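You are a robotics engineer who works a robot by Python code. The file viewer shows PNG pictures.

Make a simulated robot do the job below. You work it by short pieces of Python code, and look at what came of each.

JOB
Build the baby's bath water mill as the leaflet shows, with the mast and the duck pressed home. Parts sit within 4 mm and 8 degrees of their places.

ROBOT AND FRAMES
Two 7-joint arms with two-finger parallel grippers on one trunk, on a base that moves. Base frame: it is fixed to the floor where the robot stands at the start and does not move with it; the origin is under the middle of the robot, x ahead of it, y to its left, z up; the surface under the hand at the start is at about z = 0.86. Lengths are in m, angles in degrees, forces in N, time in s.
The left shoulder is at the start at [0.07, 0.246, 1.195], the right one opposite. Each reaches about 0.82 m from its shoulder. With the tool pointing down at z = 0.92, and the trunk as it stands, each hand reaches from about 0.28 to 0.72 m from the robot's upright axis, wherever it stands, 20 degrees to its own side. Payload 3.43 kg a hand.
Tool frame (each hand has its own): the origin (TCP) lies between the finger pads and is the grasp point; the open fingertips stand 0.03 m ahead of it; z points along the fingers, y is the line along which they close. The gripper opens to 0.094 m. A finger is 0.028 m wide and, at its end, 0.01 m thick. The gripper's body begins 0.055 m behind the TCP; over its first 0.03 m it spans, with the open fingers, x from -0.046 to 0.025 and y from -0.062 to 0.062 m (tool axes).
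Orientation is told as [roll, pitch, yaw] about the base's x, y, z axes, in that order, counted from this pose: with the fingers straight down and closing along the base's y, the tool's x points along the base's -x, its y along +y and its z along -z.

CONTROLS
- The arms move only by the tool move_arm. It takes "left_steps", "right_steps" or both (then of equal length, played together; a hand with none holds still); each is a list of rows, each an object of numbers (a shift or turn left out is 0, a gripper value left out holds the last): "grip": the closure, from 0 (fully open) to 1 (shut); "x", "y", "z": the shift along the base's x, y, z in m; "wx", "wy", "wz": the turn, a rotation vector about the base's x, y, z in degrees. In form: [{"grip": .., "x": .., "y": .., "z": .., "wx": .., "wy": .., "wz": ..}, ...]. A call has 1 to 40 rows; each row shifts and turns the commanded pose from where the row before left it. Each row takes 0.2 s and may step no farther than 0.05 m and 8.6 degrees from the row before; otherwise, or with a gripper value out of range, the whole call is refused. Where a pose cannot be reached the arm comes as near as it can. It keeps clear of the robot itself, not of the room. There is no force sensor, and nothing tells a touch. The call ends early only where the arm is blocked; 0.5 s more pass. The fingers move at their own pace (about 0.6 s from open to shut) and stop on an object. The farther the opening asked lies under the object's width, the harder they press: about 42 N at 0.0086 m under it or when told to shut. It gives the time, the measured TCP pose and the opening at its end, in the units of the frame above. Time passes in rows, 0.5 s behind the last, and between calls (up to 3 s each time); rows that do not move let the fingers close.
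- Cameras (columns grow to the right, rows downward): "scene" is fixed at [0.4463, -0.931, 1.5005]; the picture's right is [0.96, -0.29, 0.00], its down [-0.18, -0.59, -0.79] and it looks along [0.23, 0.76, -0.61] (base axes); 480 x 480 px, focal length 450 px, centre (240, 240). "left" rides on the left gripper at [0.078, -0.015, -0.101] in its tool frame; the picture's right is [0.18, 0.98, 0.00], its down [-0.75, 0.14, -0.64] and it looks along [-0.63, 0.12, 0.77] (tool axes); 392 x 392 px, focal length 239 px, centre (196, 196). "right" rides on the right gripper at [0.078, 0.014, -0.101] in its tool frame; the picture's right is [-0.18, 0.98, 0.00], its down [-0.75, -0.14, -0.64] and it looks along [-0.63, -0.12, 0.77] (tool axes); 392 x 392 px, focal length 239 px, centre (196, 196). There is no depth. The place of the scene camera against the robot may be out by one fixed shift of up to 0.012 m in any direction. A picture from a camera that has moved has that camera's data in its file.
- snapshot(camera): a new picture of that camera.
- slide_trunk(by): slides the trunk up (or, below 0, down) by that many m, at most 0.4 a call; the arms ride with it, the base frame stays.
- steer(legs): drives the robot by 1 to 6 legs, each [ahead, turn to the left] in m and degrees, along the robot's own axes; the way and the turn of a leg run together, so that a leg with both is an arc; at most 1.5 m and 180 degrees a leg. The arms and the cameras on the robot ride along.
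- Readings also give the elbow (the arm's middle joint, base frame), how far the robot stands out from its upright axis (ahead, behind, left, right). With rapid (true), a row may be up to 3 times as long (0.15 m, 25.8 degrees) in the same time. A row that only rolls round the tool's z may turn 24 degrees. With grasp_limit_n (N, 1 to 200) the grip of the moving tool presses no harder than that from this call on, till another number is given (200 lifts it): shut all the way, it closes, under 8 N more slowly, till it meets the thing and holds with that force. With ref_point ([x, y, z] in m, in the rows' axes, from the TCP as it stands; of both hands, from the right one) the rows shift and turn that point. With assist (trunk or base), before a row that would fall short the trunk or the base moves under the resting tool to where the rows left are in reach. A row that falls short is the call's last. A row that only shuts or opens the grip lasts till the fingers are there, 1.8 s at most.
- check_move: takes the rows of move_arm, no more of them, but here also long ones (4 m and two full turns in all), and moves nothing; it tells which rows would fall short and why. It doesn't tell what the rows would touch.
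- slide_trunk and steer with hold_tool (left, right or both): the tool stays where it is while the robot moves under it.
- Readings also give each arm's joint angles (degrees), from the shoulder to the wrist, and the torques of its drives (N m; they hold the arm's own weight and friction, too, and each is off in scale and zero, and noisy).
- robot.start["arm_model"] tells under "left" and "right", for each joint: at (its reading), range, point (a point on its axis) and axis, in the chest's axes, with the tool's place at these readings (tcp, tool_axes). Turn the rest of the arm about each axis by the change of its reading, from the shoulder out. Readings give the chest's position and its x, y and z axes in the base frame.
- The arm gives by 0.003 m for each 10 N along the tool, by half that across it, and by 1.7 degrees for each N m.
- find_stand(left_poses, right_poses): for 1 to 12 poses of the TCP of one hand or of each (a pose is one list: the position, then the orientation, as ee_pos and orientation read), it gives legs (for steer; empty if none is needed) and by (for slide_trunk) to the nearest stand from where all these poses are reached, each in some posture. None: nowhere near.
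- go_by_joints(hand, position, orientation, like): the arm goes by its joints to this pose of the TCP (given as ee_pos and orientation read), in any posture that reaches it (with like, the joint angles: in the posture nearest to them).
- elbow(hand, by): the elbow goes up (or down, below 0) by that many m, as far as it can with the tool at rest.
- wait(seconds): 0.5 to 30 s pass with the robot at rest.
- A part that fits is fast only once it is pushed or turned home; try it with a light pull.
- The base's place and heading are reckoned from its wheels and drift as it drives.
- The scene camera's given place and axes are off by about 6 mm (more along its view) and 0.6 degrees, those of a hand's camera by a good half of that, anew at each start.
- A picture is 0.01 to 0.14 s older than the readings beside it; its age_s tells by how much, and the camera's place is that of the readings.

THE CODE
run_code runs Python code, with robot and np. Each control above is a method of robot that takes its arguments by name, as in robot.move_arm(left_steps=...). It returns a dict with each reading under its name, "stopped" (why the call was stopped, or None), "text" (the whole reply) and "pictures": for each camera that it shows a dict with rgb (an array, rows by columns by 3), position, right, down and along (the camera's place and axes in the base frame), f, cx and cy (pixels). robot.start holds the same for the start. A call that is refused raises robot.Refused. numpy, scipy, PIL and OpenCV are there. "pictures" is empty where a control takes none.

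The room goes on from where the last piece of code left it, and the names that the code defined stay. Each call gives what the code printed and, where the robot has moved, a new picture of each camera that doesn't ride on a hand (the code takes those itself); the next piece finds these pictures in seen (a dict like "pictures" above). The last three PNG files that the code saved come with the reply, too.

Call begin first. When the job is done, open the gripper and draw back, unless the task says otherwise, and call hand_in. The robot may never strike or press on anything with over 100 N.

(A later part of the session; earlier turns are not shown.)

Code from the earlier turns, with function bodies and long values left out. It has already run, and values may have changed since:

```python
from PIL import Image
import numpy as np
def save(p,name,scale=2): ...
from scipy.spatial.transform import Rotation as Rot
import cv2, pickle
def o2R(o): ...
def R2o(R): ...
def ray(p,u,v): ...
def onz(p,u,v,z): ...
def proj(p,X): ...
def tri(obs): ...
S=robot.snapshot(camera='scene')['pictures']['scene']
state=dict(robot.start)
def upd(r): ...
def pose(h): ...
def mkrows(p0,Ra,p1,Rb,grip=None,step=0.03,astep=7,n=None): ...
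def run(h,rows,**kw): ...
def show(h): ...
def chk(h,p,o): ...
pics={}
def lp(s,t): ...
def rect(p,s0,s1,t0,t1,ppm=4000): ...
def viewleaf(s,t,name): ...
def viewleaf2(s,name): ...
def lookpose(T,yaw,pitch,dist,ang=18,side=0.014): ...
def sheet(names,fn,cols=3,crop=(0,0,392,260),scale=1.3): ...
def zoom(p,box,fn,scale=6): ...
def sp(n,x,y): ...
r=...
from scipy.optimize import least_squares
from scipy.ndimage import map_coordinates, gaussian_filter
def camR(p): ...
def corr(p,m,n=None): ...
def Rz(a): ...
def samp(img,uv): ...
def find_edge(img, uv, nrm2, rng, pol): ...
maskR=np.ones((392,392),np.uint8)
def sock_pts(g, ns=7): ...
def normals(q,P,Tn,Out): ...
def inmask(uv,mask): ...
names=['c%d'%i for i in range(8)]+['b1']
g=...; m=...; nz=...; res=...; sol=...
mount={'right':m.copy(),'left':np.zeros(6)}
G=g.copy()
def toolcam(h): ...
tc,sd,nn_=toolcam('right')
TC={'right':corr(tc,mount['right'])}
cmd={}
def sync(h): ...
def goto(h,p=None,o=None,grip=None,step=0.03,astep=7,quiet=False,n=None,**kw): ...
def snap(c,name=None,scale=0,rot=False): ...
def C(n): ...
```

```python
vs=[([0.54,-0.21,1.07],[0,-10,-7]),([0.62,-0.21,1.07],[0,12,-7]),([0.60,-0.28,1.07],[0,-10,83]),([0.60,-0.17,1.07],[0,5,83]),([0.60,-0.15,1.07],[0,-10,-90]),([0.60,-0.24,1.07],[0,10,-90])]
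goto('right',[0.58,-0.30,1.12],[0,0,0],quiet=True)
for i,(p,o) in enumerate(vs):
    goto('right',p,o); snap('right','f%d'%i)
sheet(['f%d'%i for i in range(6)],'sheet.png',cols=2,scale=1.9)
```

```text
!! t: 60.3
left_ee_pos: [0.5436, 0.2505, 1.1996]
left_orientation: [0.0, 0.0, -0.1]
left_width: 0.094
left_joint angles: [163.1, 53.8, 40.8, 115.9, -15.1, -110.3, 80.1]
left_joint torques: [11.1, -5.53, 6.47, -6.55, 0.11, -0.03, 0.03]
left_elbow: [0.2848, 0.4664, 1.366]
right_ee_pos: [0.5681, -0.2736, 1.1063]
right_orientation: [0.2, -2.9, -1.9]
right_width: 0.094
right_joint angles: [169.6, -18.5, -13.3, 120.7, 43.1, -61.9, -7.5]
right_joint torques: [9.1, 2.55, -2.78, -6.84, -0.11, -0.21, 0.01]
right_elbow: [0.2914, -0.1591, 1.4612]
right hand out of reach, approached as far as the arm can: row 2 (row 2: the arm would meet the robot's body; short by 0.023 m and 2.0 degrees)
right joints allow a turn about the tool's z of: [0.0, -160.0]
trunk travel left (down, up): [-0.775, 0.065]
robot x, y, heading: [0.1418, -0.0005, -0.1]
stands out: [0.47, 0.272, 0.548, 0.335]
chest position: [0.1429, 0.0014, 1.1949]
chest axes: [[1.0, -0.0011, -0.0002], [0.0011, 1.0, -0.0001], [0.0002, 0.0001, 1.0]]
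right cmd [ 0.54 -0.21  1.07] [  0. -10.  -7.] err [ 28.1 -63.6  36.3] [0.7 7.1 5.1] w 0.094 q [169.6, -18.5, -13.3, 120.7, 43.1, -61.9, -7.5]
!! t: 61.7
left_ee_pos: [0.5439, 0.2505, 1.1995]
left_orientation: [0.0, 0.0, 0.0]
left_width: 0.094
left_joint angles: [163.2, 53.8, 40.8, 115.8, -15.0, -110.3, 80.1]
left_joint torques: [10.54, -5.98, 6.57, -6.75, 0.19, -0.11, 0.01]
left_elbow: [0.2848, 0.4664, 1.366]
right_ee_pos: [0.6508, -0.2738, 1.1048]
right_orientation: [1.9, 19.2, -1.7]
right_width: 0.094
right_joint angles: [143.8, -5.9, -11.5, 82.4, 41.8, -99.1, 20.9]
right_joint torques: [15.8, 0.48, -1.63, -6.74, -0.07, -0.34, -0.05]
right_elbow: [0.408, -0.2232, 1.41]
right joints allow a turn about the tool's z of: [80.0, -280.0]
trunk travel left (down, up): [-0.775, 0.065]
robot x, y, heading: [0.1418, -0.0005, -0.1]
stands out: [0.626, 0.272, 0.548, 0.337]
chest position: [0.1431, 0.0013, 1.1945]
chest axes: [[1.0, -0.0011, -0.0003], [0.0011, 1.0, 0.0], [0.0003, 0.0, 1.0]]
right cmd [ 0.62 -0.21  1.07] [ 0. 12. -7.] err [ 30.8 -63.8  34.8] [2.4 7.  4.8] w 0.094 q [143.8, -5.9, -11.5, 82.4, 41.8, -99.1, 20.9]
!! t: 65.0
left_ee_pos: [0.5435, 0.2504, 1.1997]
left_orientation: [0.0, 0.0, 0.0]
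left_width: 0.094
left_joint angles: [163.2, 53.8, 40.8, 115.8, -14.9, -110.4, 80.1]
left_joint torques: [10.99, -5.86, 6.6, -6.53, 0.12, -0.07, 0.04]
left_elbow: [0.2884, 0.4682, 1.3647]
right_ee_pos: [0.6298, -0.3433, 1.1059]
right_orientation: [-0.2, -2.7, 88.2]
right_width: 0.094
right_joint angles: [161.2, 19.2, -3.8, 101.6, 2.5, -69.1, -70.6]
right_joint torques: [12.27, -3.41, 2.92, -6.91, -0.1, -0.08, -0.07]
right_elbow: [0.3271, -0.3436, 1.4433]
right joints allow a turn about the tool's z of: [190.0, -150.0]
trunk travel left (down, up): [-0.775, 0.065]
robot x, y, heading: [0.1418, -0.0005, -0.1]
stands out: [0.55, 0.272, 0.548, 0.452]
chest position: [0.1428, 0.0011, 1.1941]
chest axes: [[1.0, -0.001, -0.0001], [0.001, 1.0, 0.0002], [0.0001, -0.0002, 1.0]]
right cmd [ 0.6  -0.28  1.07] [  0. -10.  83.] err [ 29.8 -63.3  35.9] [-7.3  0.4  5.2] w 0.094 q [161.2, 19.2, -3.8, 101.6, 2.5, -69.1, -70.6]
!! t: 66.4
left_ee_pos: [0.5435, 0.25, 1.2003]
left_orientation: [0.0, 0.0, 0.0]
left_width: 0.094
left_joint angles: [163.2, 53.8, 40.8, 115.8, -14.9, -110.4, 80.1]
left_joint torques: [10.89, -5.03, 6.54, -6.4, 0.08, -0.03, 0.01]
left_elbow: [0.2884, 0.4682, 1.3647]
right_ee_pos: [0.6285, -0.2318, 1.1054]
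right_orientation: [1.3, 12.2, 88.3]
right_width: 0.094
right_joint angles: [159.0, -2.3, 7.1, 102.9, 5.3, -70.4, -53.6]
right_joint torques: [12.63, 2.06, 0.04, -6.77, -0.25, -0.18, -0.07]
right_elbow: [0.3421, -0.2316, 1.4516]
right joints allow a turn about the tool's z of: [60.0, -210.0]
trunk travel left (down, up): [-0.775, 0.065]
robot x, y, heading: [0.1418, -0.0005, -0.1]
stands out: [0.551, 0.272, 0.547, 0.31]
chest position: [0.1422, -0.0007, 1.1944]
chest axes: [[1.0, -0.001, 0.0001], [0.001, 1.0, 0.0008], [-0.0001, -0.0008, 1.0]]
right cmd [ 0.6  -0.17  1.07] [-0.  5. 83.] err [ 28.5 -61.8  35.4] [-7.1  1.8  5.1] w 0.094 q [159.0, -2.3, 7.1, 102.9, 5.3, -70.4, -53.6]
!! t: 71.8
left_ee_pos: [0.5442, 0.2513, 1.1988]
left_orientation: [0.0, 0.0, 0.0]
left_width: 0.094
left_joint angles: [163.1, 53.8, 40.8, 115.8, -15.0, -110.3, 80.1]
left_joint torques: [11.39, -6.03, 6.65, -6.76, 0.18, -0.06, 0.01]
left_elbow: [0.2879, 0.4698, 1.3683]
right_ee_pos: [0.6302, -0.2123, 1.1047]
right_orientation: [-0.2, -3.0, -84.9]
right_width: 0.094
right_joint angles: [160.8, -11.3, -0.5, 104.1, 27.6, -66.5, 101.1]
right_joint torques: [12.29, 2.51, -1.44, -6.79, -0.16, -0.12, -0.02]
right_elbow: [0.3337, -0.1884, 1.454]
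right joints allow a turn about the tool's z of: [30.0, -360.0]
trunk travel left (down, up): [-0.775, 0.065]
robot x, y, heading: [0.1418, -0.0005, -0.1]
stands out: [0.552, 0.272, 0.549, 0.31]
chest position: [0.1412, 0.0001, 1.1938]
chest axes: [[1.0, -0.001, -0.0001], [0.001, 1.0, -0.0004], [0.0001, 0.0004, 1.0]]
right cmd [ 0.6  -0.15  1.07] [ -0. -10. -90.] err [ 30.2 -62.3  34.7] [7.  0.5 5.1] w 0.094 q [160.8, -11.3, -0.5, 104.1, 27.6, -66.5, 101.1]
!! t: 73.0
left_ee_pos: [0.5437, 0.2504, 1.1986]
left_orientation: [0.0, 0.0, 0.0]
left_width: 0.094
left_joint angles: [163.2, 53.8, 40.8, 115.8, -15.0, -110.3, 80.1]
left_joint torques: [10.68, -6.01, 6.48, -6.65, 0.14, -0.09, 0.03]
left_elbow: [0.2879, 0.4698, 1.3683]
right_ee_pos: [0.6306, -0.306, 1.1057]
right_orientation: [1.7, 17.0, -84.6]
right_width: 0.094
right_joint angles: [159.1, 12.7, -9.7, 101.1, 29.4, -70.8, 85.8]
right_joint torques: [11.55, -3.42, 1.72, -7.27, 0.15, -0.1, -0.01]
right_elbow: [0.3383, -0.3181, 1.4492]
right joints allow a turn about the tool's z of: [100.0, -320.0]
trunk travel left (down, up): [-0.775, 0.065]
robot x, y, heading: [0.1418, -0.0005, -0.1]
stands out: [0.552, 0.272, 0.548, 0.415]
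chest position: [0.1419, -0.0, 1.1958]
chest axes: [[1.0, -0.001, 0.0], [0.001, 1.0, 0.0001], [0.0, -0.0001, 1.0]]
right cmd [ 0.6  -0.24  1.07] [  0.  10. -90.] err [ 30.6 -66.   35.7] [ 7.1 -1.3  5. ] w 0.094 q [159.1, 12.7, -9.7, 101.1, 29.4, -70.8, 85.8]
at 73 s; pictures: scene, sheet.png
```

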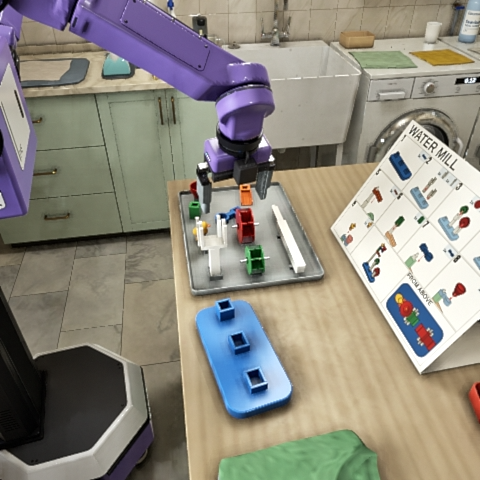

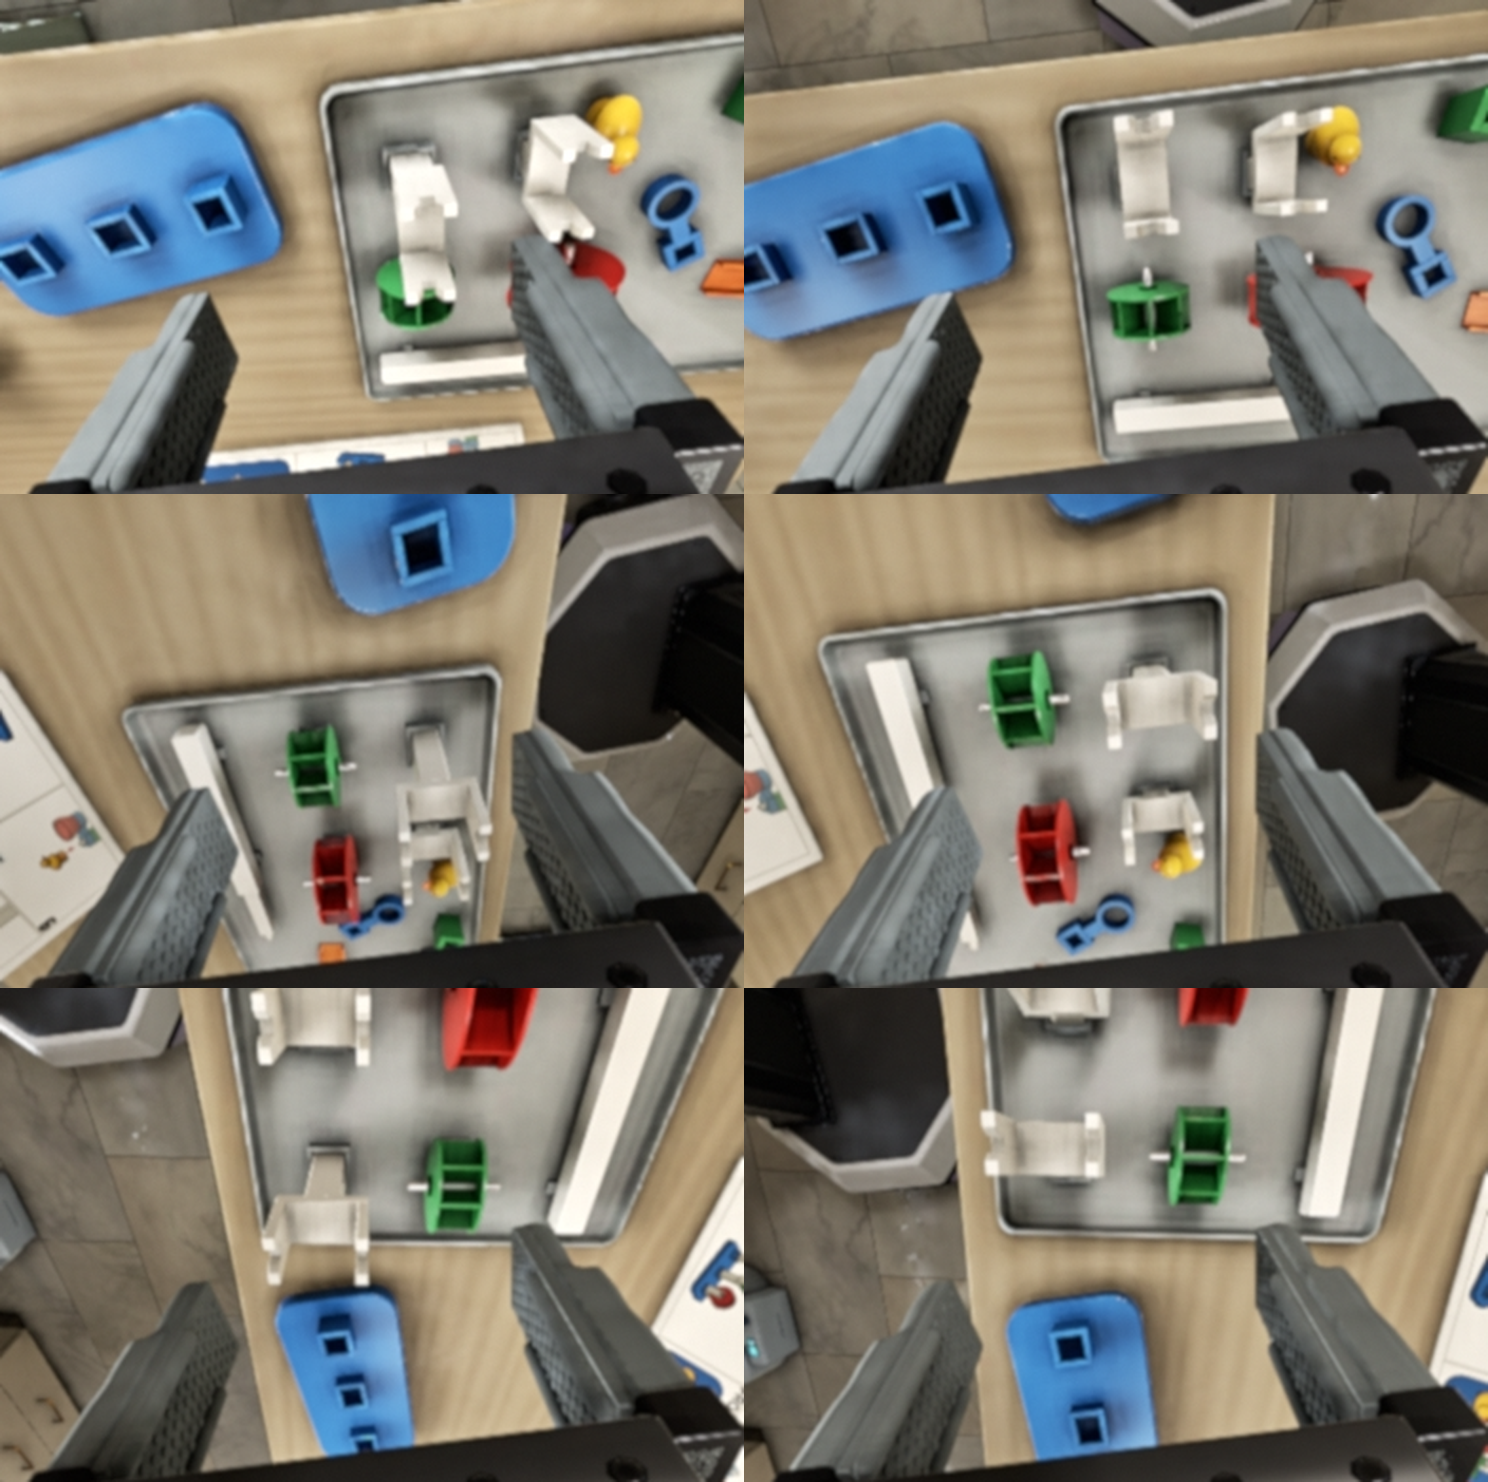

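```python
sync('right')
class Short(Exception): pass
def run(h,rows,**kw):
    r=None
    for i in range(0,len(rows),40):
        r=upd(robot.move_arm(**{h+'_steps':rows[i:i+40]},**kw))
        if r.get('stopped') or 'out of reach' in r['text']: break
    return r
def goto(h,p=None,o=None,grip=None,step=0.03,astep=7,quiet=False,n=None,tol=8,**kw):
    p0,Ra=cmd[h]
    if p is None: p=p0
    p=np.array(p,float)
    Rb=Ra if o is None else (np.array(o) if np.shape(o)==(3,3) else o2R(o))
    r=run(h,mkrows(p0,Ra,p,Rb,grip,step,astep,n),**kw)
    cmd[h]=(p,Rb)
    t,R=pose(h); ep=(t-p)*1e3; er=Rot.from_matrix(R@Rb.T).as_rotvec(degrees=True)
    if not quiet: print(h,'cmd',p,R2o(Rb).round(1),'err',ep.round(1),er.round(1),'w',state[h+'_width'],'q',state[h+'_joint angles'])
    if r.get('stopped') or 'out of reach' in r['text'] or np.linalg.norm(ep)>tol:
        print('!!',ep,[l for l in r['text'].split('\n') if ':' not in l[:28] or 'reach' in l],r.get('stopped'))
        if r.get('stopped') or 'out of reach' in r['text']: sync(h)
        raise Short()
    return r
def chk(h,*poses):
    p0,Ra=cmd[h]; rows=[]
    for p,o in poses:
        Rb=(np.array(o) if np.shape(o)==(3,3) else o2R(o)); p=np.array(p,float)
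        rows+=mkrows(p0,Ra,p,Rb,None,0.1,30); p0,Ra=p,Rb
    r=robot.check_move(**{h+'_steps':rows}); print(len(rows),r['text'])
from PIL import ImageDraw
def panel(items,fn,half=50,scale=5,cols=3,segs=None,pts=None,grid=True):
    # items: (name, 3D centre or pixel centre)
    W=int(2*half*scale); out=Image.new('RGB',(W*min(cols,len(items)),W*((len(items)+cols-1)//cols)))
    for i,(n,c) in enumerate(items):
        p=pics[n]; q=C(n) if 'tcp' in p else corr(p,mount.get('scene',np.zeros(6)))
        uv=proj(q,c) if len(c)==3 else np.array(c)
        x0,y0=int(round(uv[0]-half)),int(round(uv[1]-half))
        im=Image.fromarray(p['rgb']).crop((x0,y0,x0+2*half,y0+2*half)).resize((W,W),Image.BICUBIC); d=ImageDraw.Draw(im)
        f=lambda X:tuple((proj(q,X)-[x0,y0])*scale)
        if segs is not None:
            for a,b in segs: d.line([f(a),f(b)],fill=(255,0,255),width=1)
        if pts is not None:
            for X in pts:
                u,v=f(X); d.line([u-4,v,u+4,v],fill=(255,0,0)); d.line([u,v-4,u,v+4],fill=(255,0,0))
        d.text((3,3),'%s x0=%d y0=%d'%(n,x0,y0),fill=(255,255,0))
        out.paste(im,((i%cols)*W,(i//cols)*W)); 
        PAN[i]=(q,x0,y0,(i%cols)*W,(i//cols)*W,scale)
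    out.save(fn)
    PAN['n']=len(items);PAN['W']=W;PAN['cols']=cols
PAN={}
def pk(x,y):
    W=PAN['W']; i=int(y//W)*PAN['cols']+int(x//W); q,x0,y0,ox,oy,s=PAN[i]
    return (q,x0+(x-ox)/s,y0+(y-oy)/s)
def T3(*xy):
    X,r=tri([pk(*a) for a in xy]); print(X,[tuple(map(float,a)) for a in r]); return X
c=[0.598,-0.245,0.97]
panel([(n,c) for n in ['f0','f1','f2','f3','f4','f5']],'a.png')
```

```text
at 73 s; pictures: a.png
```

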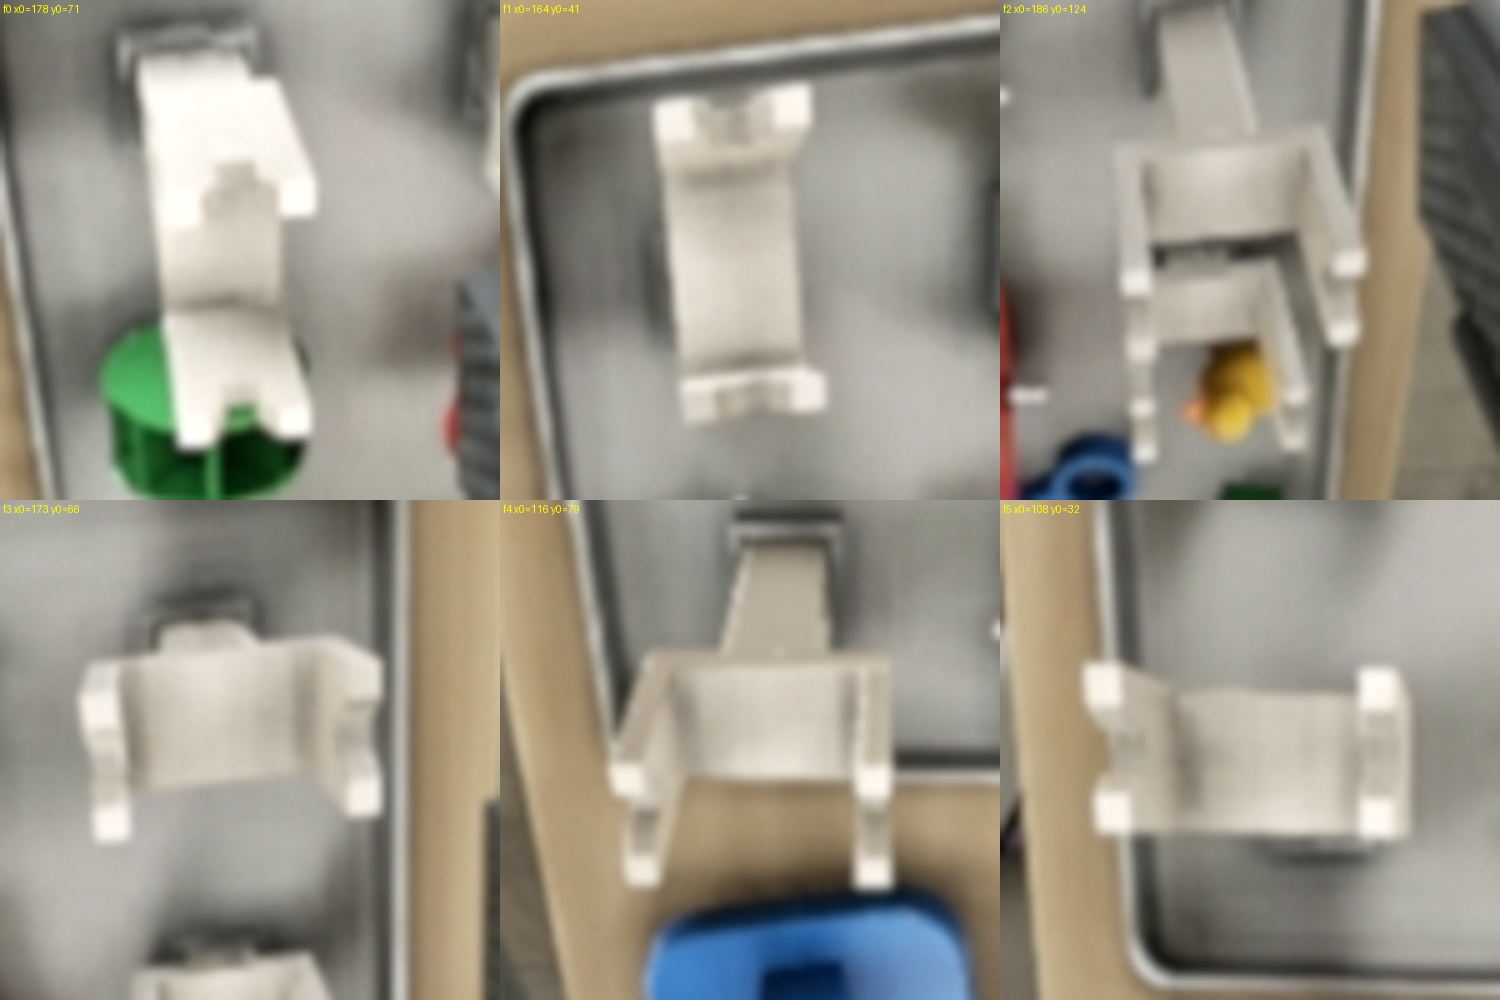

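```python
mm=T3((183,210),(675,122),(1348,262),(642,871),(1113,812))
mp=T3((298,197),(793,108),(1342,332),(362,797),(626,779),(1103,685))
pm=T3((197,432),(698,403),(1135,280),(98,712),(873,873),(1378,816))
pp=T3((293,421),(808,393),(1141,347),(112,824),(874,780),(1378,688))
cen=(mm+mp+pm+pp)/4; ax=(pm+pp-mm-mp)/2; ay=(mp+pp-mm-pm)/2
print(cen,np.linalg.norm(ax),np.degrees(np.arctan2(ax[1],ax[0])),np.linalg.norm(ay),np.degrees(np.arctan2(-ay[0],ay[1])))
tallTop=cen.copy()
c=[0.61,-0.15,0.93]
panel([(n,c) for n in ['f0','f1','f2','f3','f4','t1']],'a.png')
```

```text
[ 0.577  -0.2555  0.9944] [(1.2, 0.9), (-0.1, 0.5), (1.6, -0.0), (0.2, -0.9), (0.5, 1.8)]
[ 0.5793 -0.2358  0.9942] [(0.8, 1.1), (-0.3, 0.7), (1.4, -0.4), (1.2, 1.0), (0.9, -0.8), (0.8, 1.9)]
[ 0.6231 -0.2608  0.9944] [(0.6, 0.6), (0.2, 1.2), (1.3, -0.1), (1.2, 0.6), (0.7, -0.8), (0.1, 2.3)]
[ 0.6253 -0.2409  0.9939] [(1.1, 0.6), (-0.0, 0.8), (1.0, -0.3), (0.8, 0.7), (0.5, -0.6), (0.2, 2.5)]
[ 0.6012 -0.2482  0.9942] 0.04639048476697065 -6.469286523066776 0.019908058550511757 -6.553315558397623
at 73 s; pictures: a.png
```

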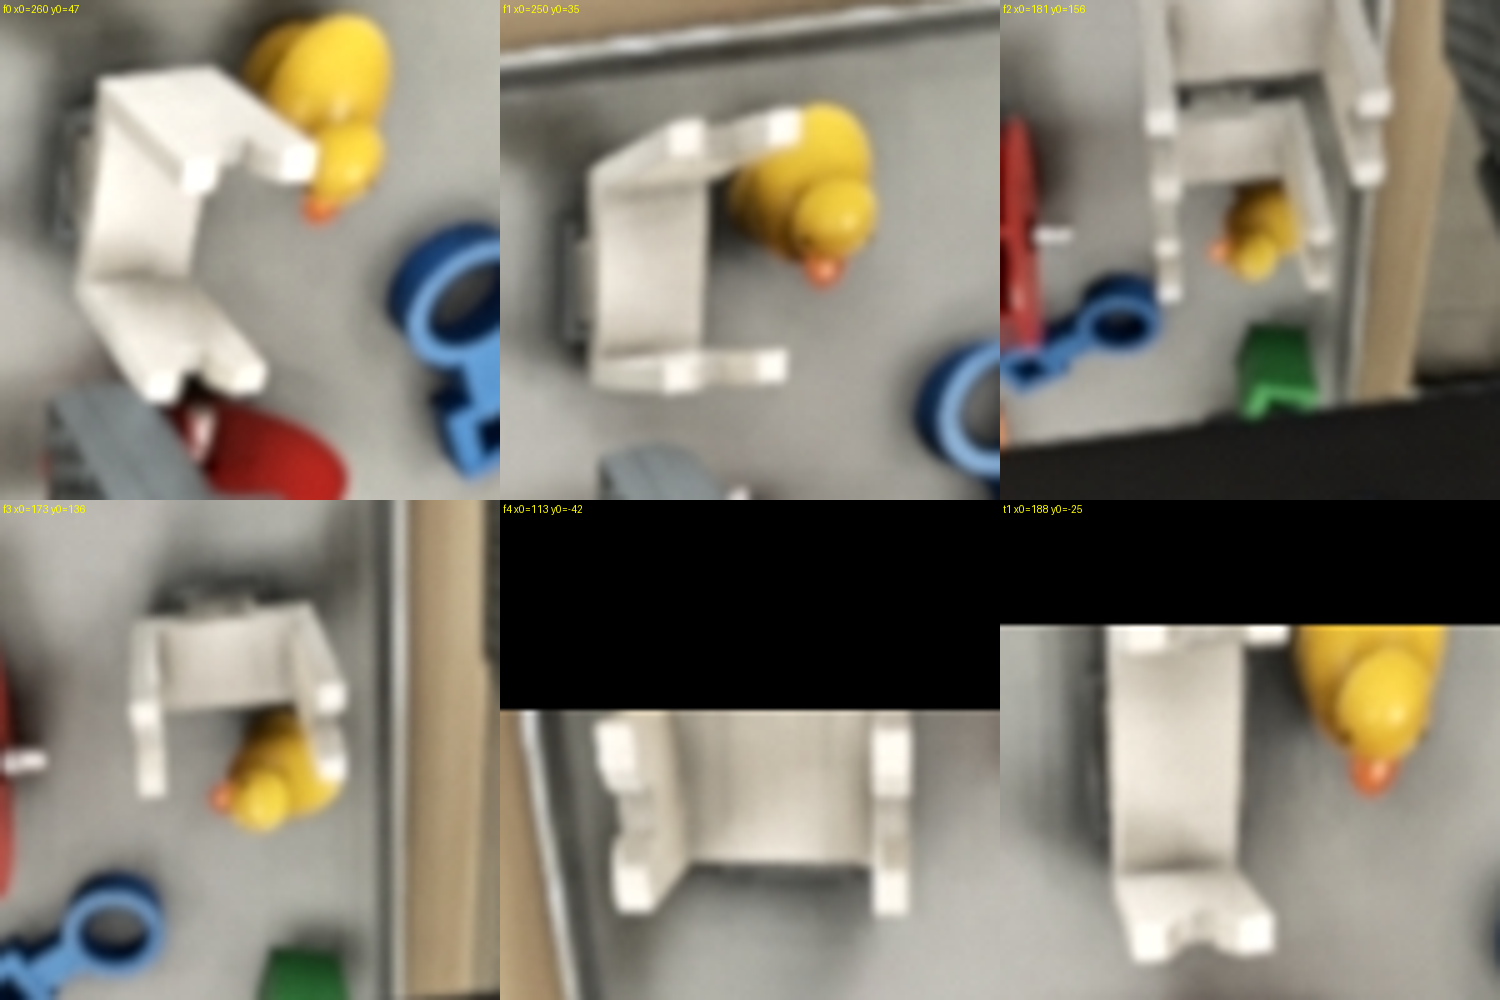

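```python
OBS=[]
_panel=panel
def panel(items,fn,**kw):
    _panel(items,fn,**kw); PAN['names']=[n for n,c in items]
def pkn(x,y):
    W=PAN['W']; i=int(y//W)*PAN['cols']+int(x//W); q,u,v=pk(x,y); return (PAN['names'][i],u,v)
def T3(*xy,keep=True):
    X,r=tri([pk(*a) for a in xy]); print(X,[tuple(map(float,a)) for a in r])
    if keep: OBS.append([pkn(*a) for a in xy])
    return X
panel([(n,[0.598,-0.245,0.97]) for n in ['f0','f1','f2','f3','f4','f5']],'/tmp/x.png')
T3((183,210),(675,122),(1348,262),(642,871),(1113,812))
T3((298,197),(793,108),(1342,332),(362,797),(626,779),(1103,685))
T3((197,432),(698,403),(1135,280),(98,712),(873,873),(1378,816))
T3((293,421),(808,393),(1141,347),(112,824),(874,780),(1378,688))
panel([(n,[0.61,-0.15,0.93]) for n in ['f0','f1','f2','f3','f4','t1']],'/tmp/x.png')
T3((198,175),(685,138),(1320,234),(331,697),(633,890))
T3((299,161),(783,127),(1318,280),(332,767),(615,745))
T3((159,385),(680,376),(1168,248),(144,712),(890,893),(1151,943))
T3((248,376),(771,366),(1170,291),(151,785),(892,745),(1255,931))
def bundle(snames,its=(3,2,2)):
    global G
    vn=sorted(set(snames)|{o[0] for ob in OBS for o in ob if 'tcp' in pics[o[0]]}); ix={n:i for i,n in enumerate(vn)}
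    g=G.copy(); m=mount['right'].copy(); nz=np.zeros((len(vn),6))
    X=np.array([tri([(C(n),u,v) for n,u,v in ob])[0] for ob in OBS])
    for rng in its:
        P,Tn,Out=sock_pts(g); obs={}
        for n in snames:
            q=corr(pics[n],m,nz[ix[n]]); uv,nn=normals(q,P,Tn,Out)
            img=gaussian_filter(pics[n]['rgb'][...,1:].astype(float).mean(2),0.6)
            e_,st=find_edge(img,uv,nn,rng,1); obs[n]=(inmask(uv,maskR)&(st>10),e_,nn)
        def res(x):
            g_=x[:16];m_=x[16:22];nz_=x[22:22+nz.size].reshape(-1,6);X_=x[22+nz.size:].reshape(-1,3); P,_,_=sock_pts(g_); out=[]
            qs={n:corr(pics[n],m_,nz_[ix[n]]) for n in vn}
            for n in snames:
                ok,e_,nn=obs[n]; out.append((((proj(qs[n],P)-e_)*nn).sum(1))[ok]/0.6)
            for k,ob in enumerate(OBS):
                for n,u,v in ob: out.append((proj(qs[n],X_[k])-[u,v])/0.4)
            out+= [m_[:3]/0.003,m_[3:]/0.006,(nz_[:,:3]/0.0007).ravel(),(nz_[:,3:]/0.001).ravel()]
            return np.concatenate(out)
        sol=least_squares(res,np.r_[g,m,nz.ravel(),X.ravel()],loss='soft_l1',x_scale=np.r_[1,np.ones(21+nz.size+X.size)*1e-3],max_nfev=10)
        x=sol.x; g=x[:16];m=x[16:22];nz=x[22:22+nz.size].reshape(-1,6);X=x[22+nz.size:].reshape(-1,3)
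    cov=np.linalg.inv(sol.jac.T@sol.jac); sd=np.sqrt(np.diag(cov))
    print(g[0],'\n',g[1:].reshape(3,5));print('mount',m[:3]*1e3,np.degrees(m[3:]),'sd',sd[16:19]*1e3,np.degrees(sd[19:22]))
    for n in vn: print(n,(nz[ix[n],:3]*1e3).round(1),np.degrees(nz[ix[n],3:]).round(2))
    return g,m,{n:nz[ix[n]] for n in vn},X
g,m,NZ,X=bundle(names+['f0','f1','f2','f4','f5'])
print(X)
```

```text
[ 0.577  -0.2555  0.9944] [(1.2, 0.9), (-0.1, 0.5), (1.6, -0.0), (0.2, -0.9), (0.5, 1.8)]
[ 0.5793 -0.2358  0.9942] [(0.8, 1.1), (-0.3, 0.7), (1.4, -0.4), (1.2, 1.0), (0.9, -0.8), (0.8, 1.9)]
[ 0.6231 -0.2608  0.9944] [(0.6, 0.6), (0.2, 1.2), (1.3, -0.1), (1.2, 0.6), (0.7, -0.8), (0.1, 2.3)]
[ 0.6253 -0.2409  0.9939] [(1.1, 0.6), (-0.0, 0.8), (1.0, -0.3), (0.8, 0.7), (0.5, -0.6), (0.2, 2.5)]
[ 0.5872 -0.1664  0.9429] [(0.6, 1.0), (-0.3, 1.0), (1.1, -0.4), (0.7, -0.3), (0.9, -0.6)]
[ 0.5893 -0.1463  0.9422] [(0.5, 1.2), (-0.1, 0.8), (1.0, -0.6), (0.8, 0.0), (1.2, -0.3)]
[ 0.6333 -0.1716  0.9432] [(0.8, 1.5), (-0.5, 1.0), (0.5, -0.7), (0.8, 0.1), (1.1, -0.1), (-0.0, -2.0)]
[ 0.6357 -0.1514  0.9421] [(0.8, 1.1), (-0.1, 1.1), (0.6, -0.6), (0.7, -0.4), (1.0, 0.7), (0.8, -1.4)]
3.261460297226955 
 [[ 0.5881 -0.3806  0.9075  0.0096  0.0096]
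 [ 0.5921 -0.4572  0.8978  0.0098  0.0128]
 [ 0.5962 -0.5363  0.8986  0.0099  0.0128]]
mount [ 2.2262 -0.6056  2.6401] [ 0.1847  0.2304 -0.02  ] sd [0.4489 0.9779 1.3976] [0.0938 0.0977 0.1149]
b1 [-0.4  1.  -0.1] [ 0.01  0.02 -0.01]
c0 [-0.5 -0.7 -0.5] [-0.02  0.02 -0.02]
c1 [1.2 0.6 1.4] [-0.03 -0.03  0.06]
c2 [ 1.9  0.1 -0.4] [ 0.01 -0.01 -0.01]
c3 [ 0.6 -0.1  0.1] [ 0.   -0.01  0.01]
c4 [-0.4 -0.6 -0.2] [-0.02  0.01  0.02]
c5 [-0.2 -0.7 -0.8] [-0.01  0.    0.01]
c6 [-0.1 -0.   0.2] [-0.01  0.   -0.01]
c7 [-0.4  0.9  0.5] [ 0.01  0.01 -0.03]
f0 [1.3 0.2 0.2] [ 0.04 -0.03  0.01]
f1 [ 0.4 -0.5  0.5] [-0.01 -0.02  0.01]
f2 [-0.5 -0.2  0.4] [-0.01  0.02 -0.01]
f3 [-0.2  0.3 -0. ] [-0.    0.01  0.01]
f4 [ 0.4  0.3 -0.4] [ 0.02 -0.01  0.  ]
f5 [-0.  -0.9 -0.4] [-0.01  0.01 -0.02]
t1 [-1.5  0.3 -0. ] [0.01 0.02 0.  ]
[[ 0.5777 -0.2558  0.9957]
 [ 0.5798 -0.236   0.9956]
 [ 0.6234 -0.2607  0.9959]
 [ 0.6256 -0.241   0.9953]
 [ 0.5874 -0.1665  0.9448]
 [ 0.5895 -0.1464  0.9438]
 [ 0.6332 -0.1713  0.9445]
 [ 0.6356 -0.151   0.943 ]]
at 73 s; pictures: x.png
```

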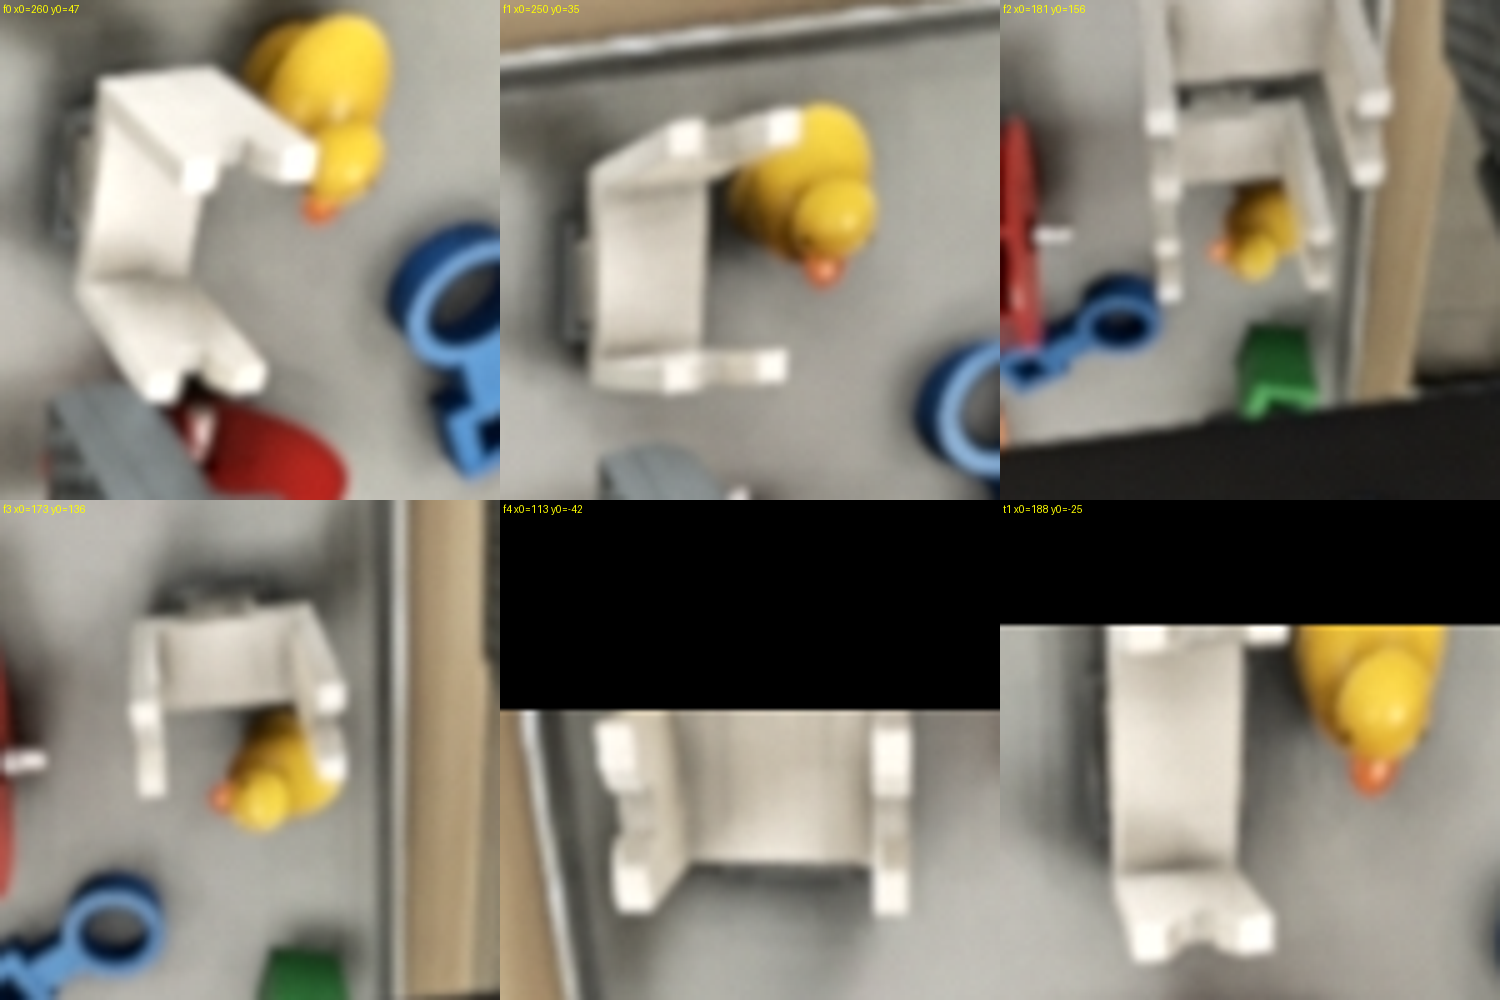

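```python
mount['right']=m.copy(); G=g.copy(); FX=X.copy()
TC['right']=corr(dict(position=np.array([0.078,0.014,-0.1007]),right=tc['right'],down=tc['down'],along=tc['along'],f=238.6,cx=196.,cy=196.),m)
goto('right',[0.72,-0.50,1.10],[0,0,-90])
def grip(h,gv,**kw):
    r=upd(robot.move_arm(**{h+'_steps':[{'grip':float(gv)},{},{}]},**kw)); print('width',state[h+'_width']); return r
def gw(w): return float(np.clip(1-w/0.094,0,1))
snap('right','g0'); grip('right',0.5); snap('right','g1'); w1=state['right_width']; grip('right',1); snap('right','g2'); w2=state['right_width']; grip('right',0)
def toolover(n,h,segs,box,scale,pts=()):
    im=zoom(n,box,None,scale); d=ImageDraw.Draw(im)
    f=lambda X:tuple((proj(TC[h],X)-box[:2])*scale)
    for a,b in segs: d.line([f(a),f(b)],fill=(255,0,255),width=1)
    for X in pts:
        u,v=f(X); d.line([u-4,v,u+4,v],fill=(255,0,0)); d.line([u,v-4,u,v+4],fill=(255,0,0))
    return im
def fsegs(w):
    s=[]
    for y in(-w/2,w/2):
        s+=[((0.014,y,0.03),(-0.014,y,0.03)),((0.014,y,0.03),(0.014,y,-0.02)),((-0.014,y,0.03),(-0.014,y,-0.02))]
    return s
for n,w in[('g0',0.094),('g1',w1),('g2',w2)]:
    toolover(n,'right',fsegs(w),(70,100,330,260),5).save(n+'.png')
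```

```text
right cmd [ 0.72 -0.5   1.1 ] [  0.   0. -90.] err [-0.6  4.1  0.3] [ 0.2  0.1 -0.1] w 0.094 q [133.8, 19.3, -18.2, 58.2, 26.0, -86.6, 88.8]
width 0.0472
width 0.0
width 0.0937
at 79 s; pictures: scene, g0.png, g1.png, g2.png
```

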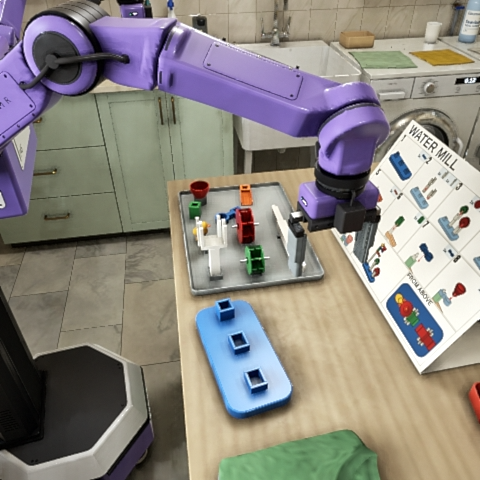

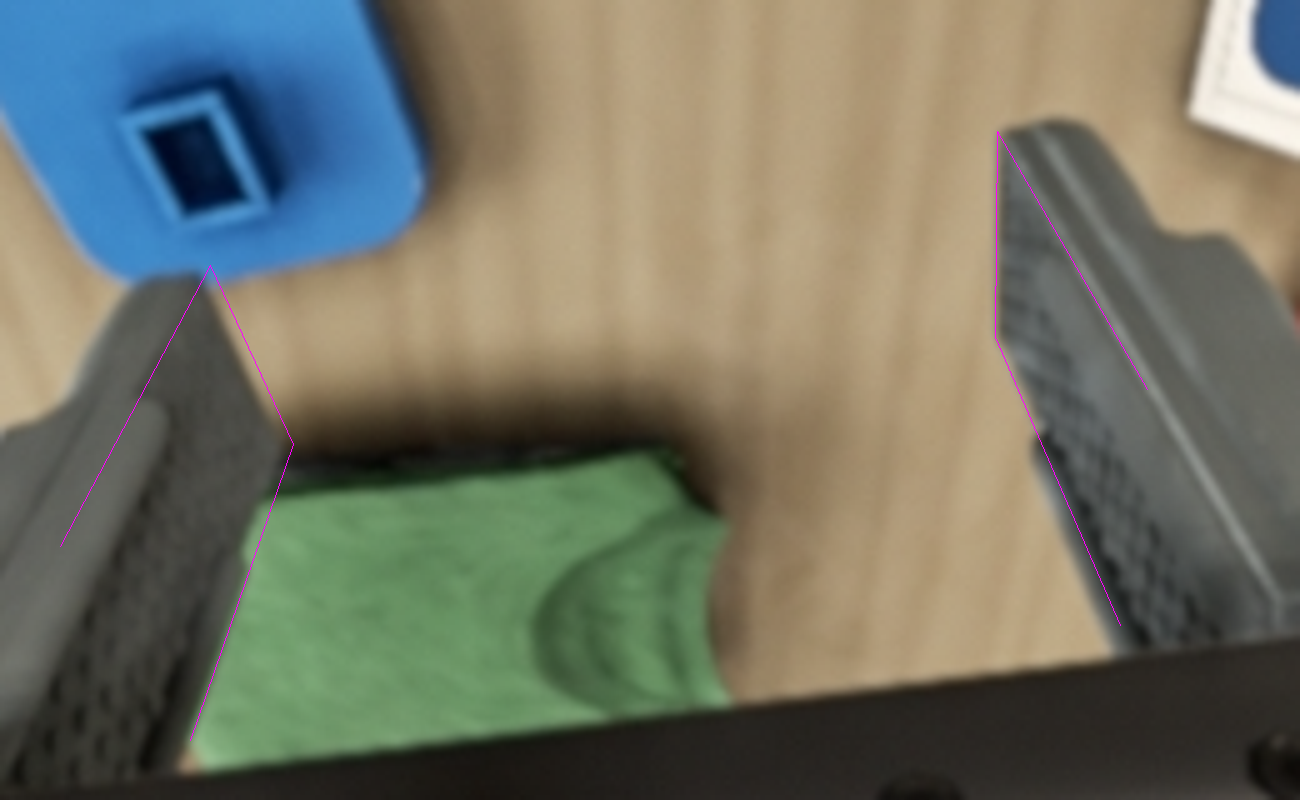

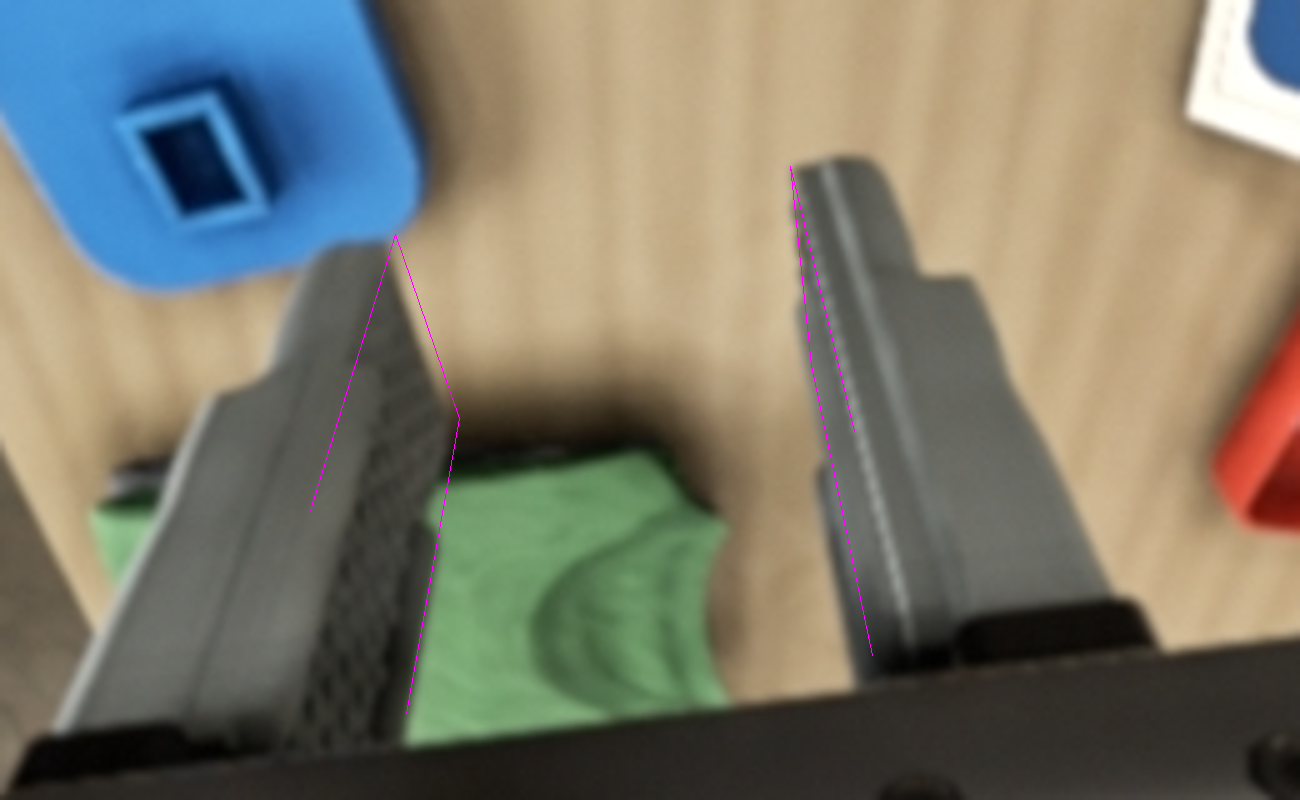

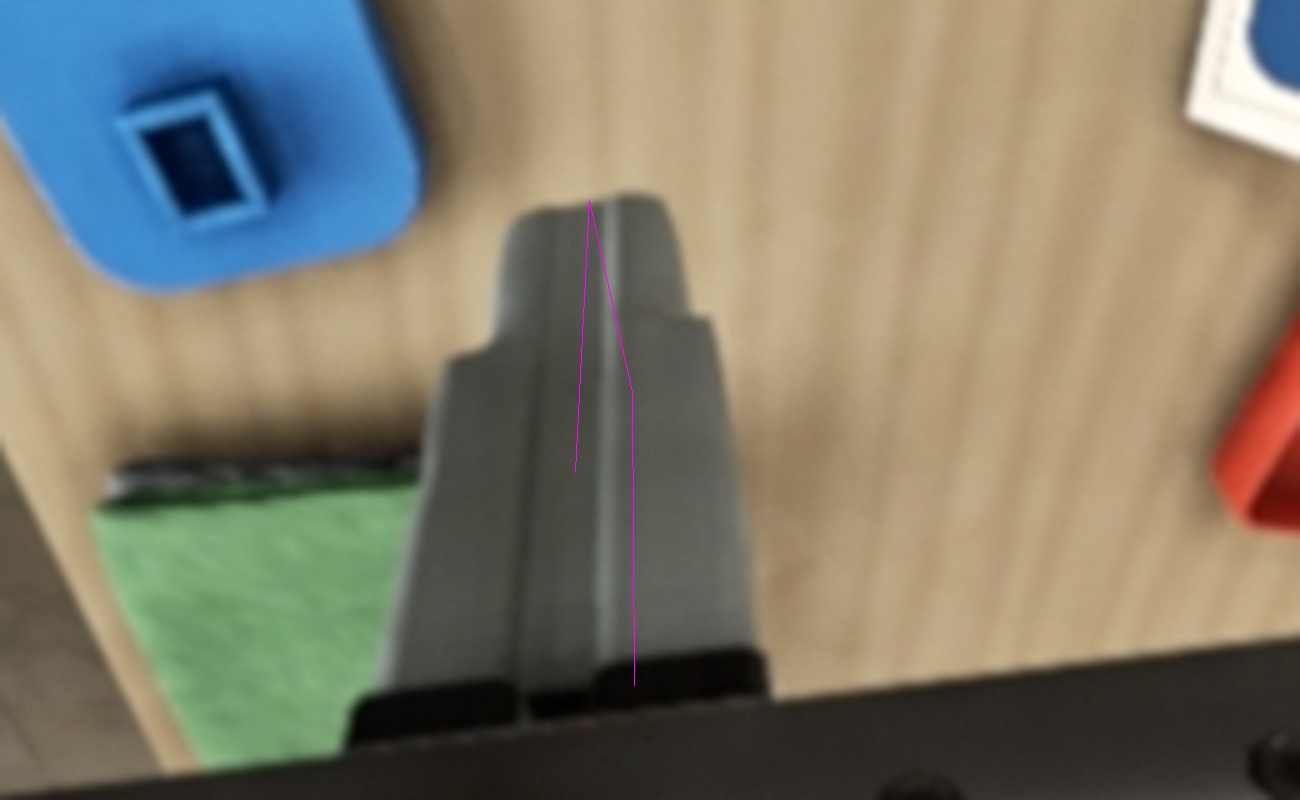

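```python
mount['right'][0]+=0.0003
def mkTC(h):
    s=1 if h=='right' else -1
    nom=dict(position=np.array([0.078,0.014 if h=='right' else -0.0147,-0.1007]),right=np.array([-0.1838*s,0.983,0]),down=np.array([-0.7533,-0.1408*s,-0.6424]),along=np.array([-0.6314,-0.1181*s,0.7664]),f=238.6,cx=196.,cy=196.)
    NOM[h]=nom; TC[h]=corr(nom,mount[h])
NOM={}; mkTC('right'); mkTC('left')
def tcp_from_cam(p,h,corrected=False):
    c=TC[h] if corrected else NOM[h]
    R=camR(p)@camR(c).T; return p['position']-R@c['position'],R
def hold(h,n=2): return upd(robot.move_arm(**{h+'_steps':[{}]*n}))
def est(h):
    p=snap(h); t,R=tcp_from_cam(p,h); t2,R2=pose(h)
    Rm=Rot.from_matrix([R,R,R2]).mean().as_matrix()
    return (2*t+t2)/3,Rm
def resync(h,k=0.7):
    t,R=est(h); p0,Ra=cmd[h]; d=t-p0; rv=Rot.from_matrix(R@Ra.T).as_rotvec()
    print('resync',(d*1e3).round(1),np.degrees(rv).round(2))
    cmd[h]=(p0+k*d,Rot.from_rotvec(k*rv).as_matrix()@Ra)
def fine(h,p,o,k=0.7,**kw):
    goto(h,p,o,quiet=True,**kw); hold(h); resync(h,k); goto(h,p,o,quiet=True); hold(h)
    t,R=est(h); Rb=cmd[h][1]; print('at',t,'err',((t-p)*1e3).round(1),Rot.from_matrix(R@Rb.T).as_rotvec(degrees=True).round(2),'q',state[h+'_joint angles'])
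r=upd(robot.slide_trunk(by=0.05)); print(r['trunk travel left (down, up)']); hold('right'); sync('right'); sync('left'); resync('right',1)
shortTop=FX[4:].mean(0); tallTop=FX[:4].mean(0); print(shortTop,tallTop)
chk('right',([0.65,-0.30,1.10],[0,0,-96.3]),([*shortTop[:2],1.08],[0,0,-96.3]),([*shortTop[:2],0.937],[0,0,-96.3]))
```

```text
[-0.825, 0.015]
resync [ 0.3 -1.1 -0.4] [0.02 0.   0.02]
[ 0.6114 -0.1588  0.944 ] [ 0.6016 -0.2484  0.9956]
7 every row is in reach
at 81 s; pictures: scene
```

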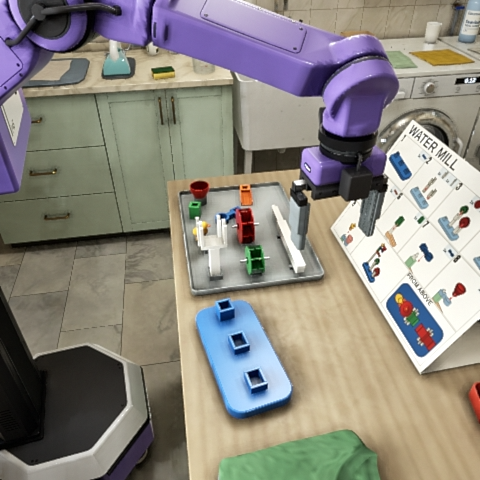

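```python
goto('right',[0.65,-0.30,1.10],[0,0,-96.3],quiet=True)
goto('right',[*shortTop[:2],1.08],[0,0,-96.3],grip=gw(0.074),quiet=True)
fine('right',[*shortTop[:2],0.99],[0,0,-96.3])
snap('right','h1')
def box(c,half,R=np.eye(3)):
    c=np.array(c,float); V={}
    for i in(-1,1):
        for j in(-1,1):
            for k in(-1,1): V[i,j,k]=c+R@(np.array([i,j,k])*half)
    return [(V[a],V[b]) for a in V for b in V if a<b and sum(x!=y for x,y in zip(a,b))==1]
def forksegs(top,R,hp=0.05,hs=0.075,stem=(0.009,0.012)):
    s=[]
    for sx in(-1,1): s+=box(top+R@[sx*0.023,0,-hp/2],np.array([0.003,0.013,hp/2]),R)
    s+=box(top+R@[0,0,-(hp+hs)/2],np.array([stem[0],stem[1],(hs-hp)/2]),R)
    return s
panel([('h1',shortTop-[0,0,0.03])],'a.png',half=70,scale=7,segs=forksegs(shortTop,Rz(-6.3)))
zoom('h1',(60,20,340,240),'b.png',4);
```

```text
resync [-0.2 -1.3  0.6] [ 0.02 -0.06  0.15]
at [ 0.6117 -0.158   0.9902] err [0.3 0.8 0.2] [ 0.09 -0.12  0.14] q [141.9, -13.4, 6.6, 108.4, 21.6, -37.6, 109.3]
at 87 s; pictures: scene, a.png, b.png
```

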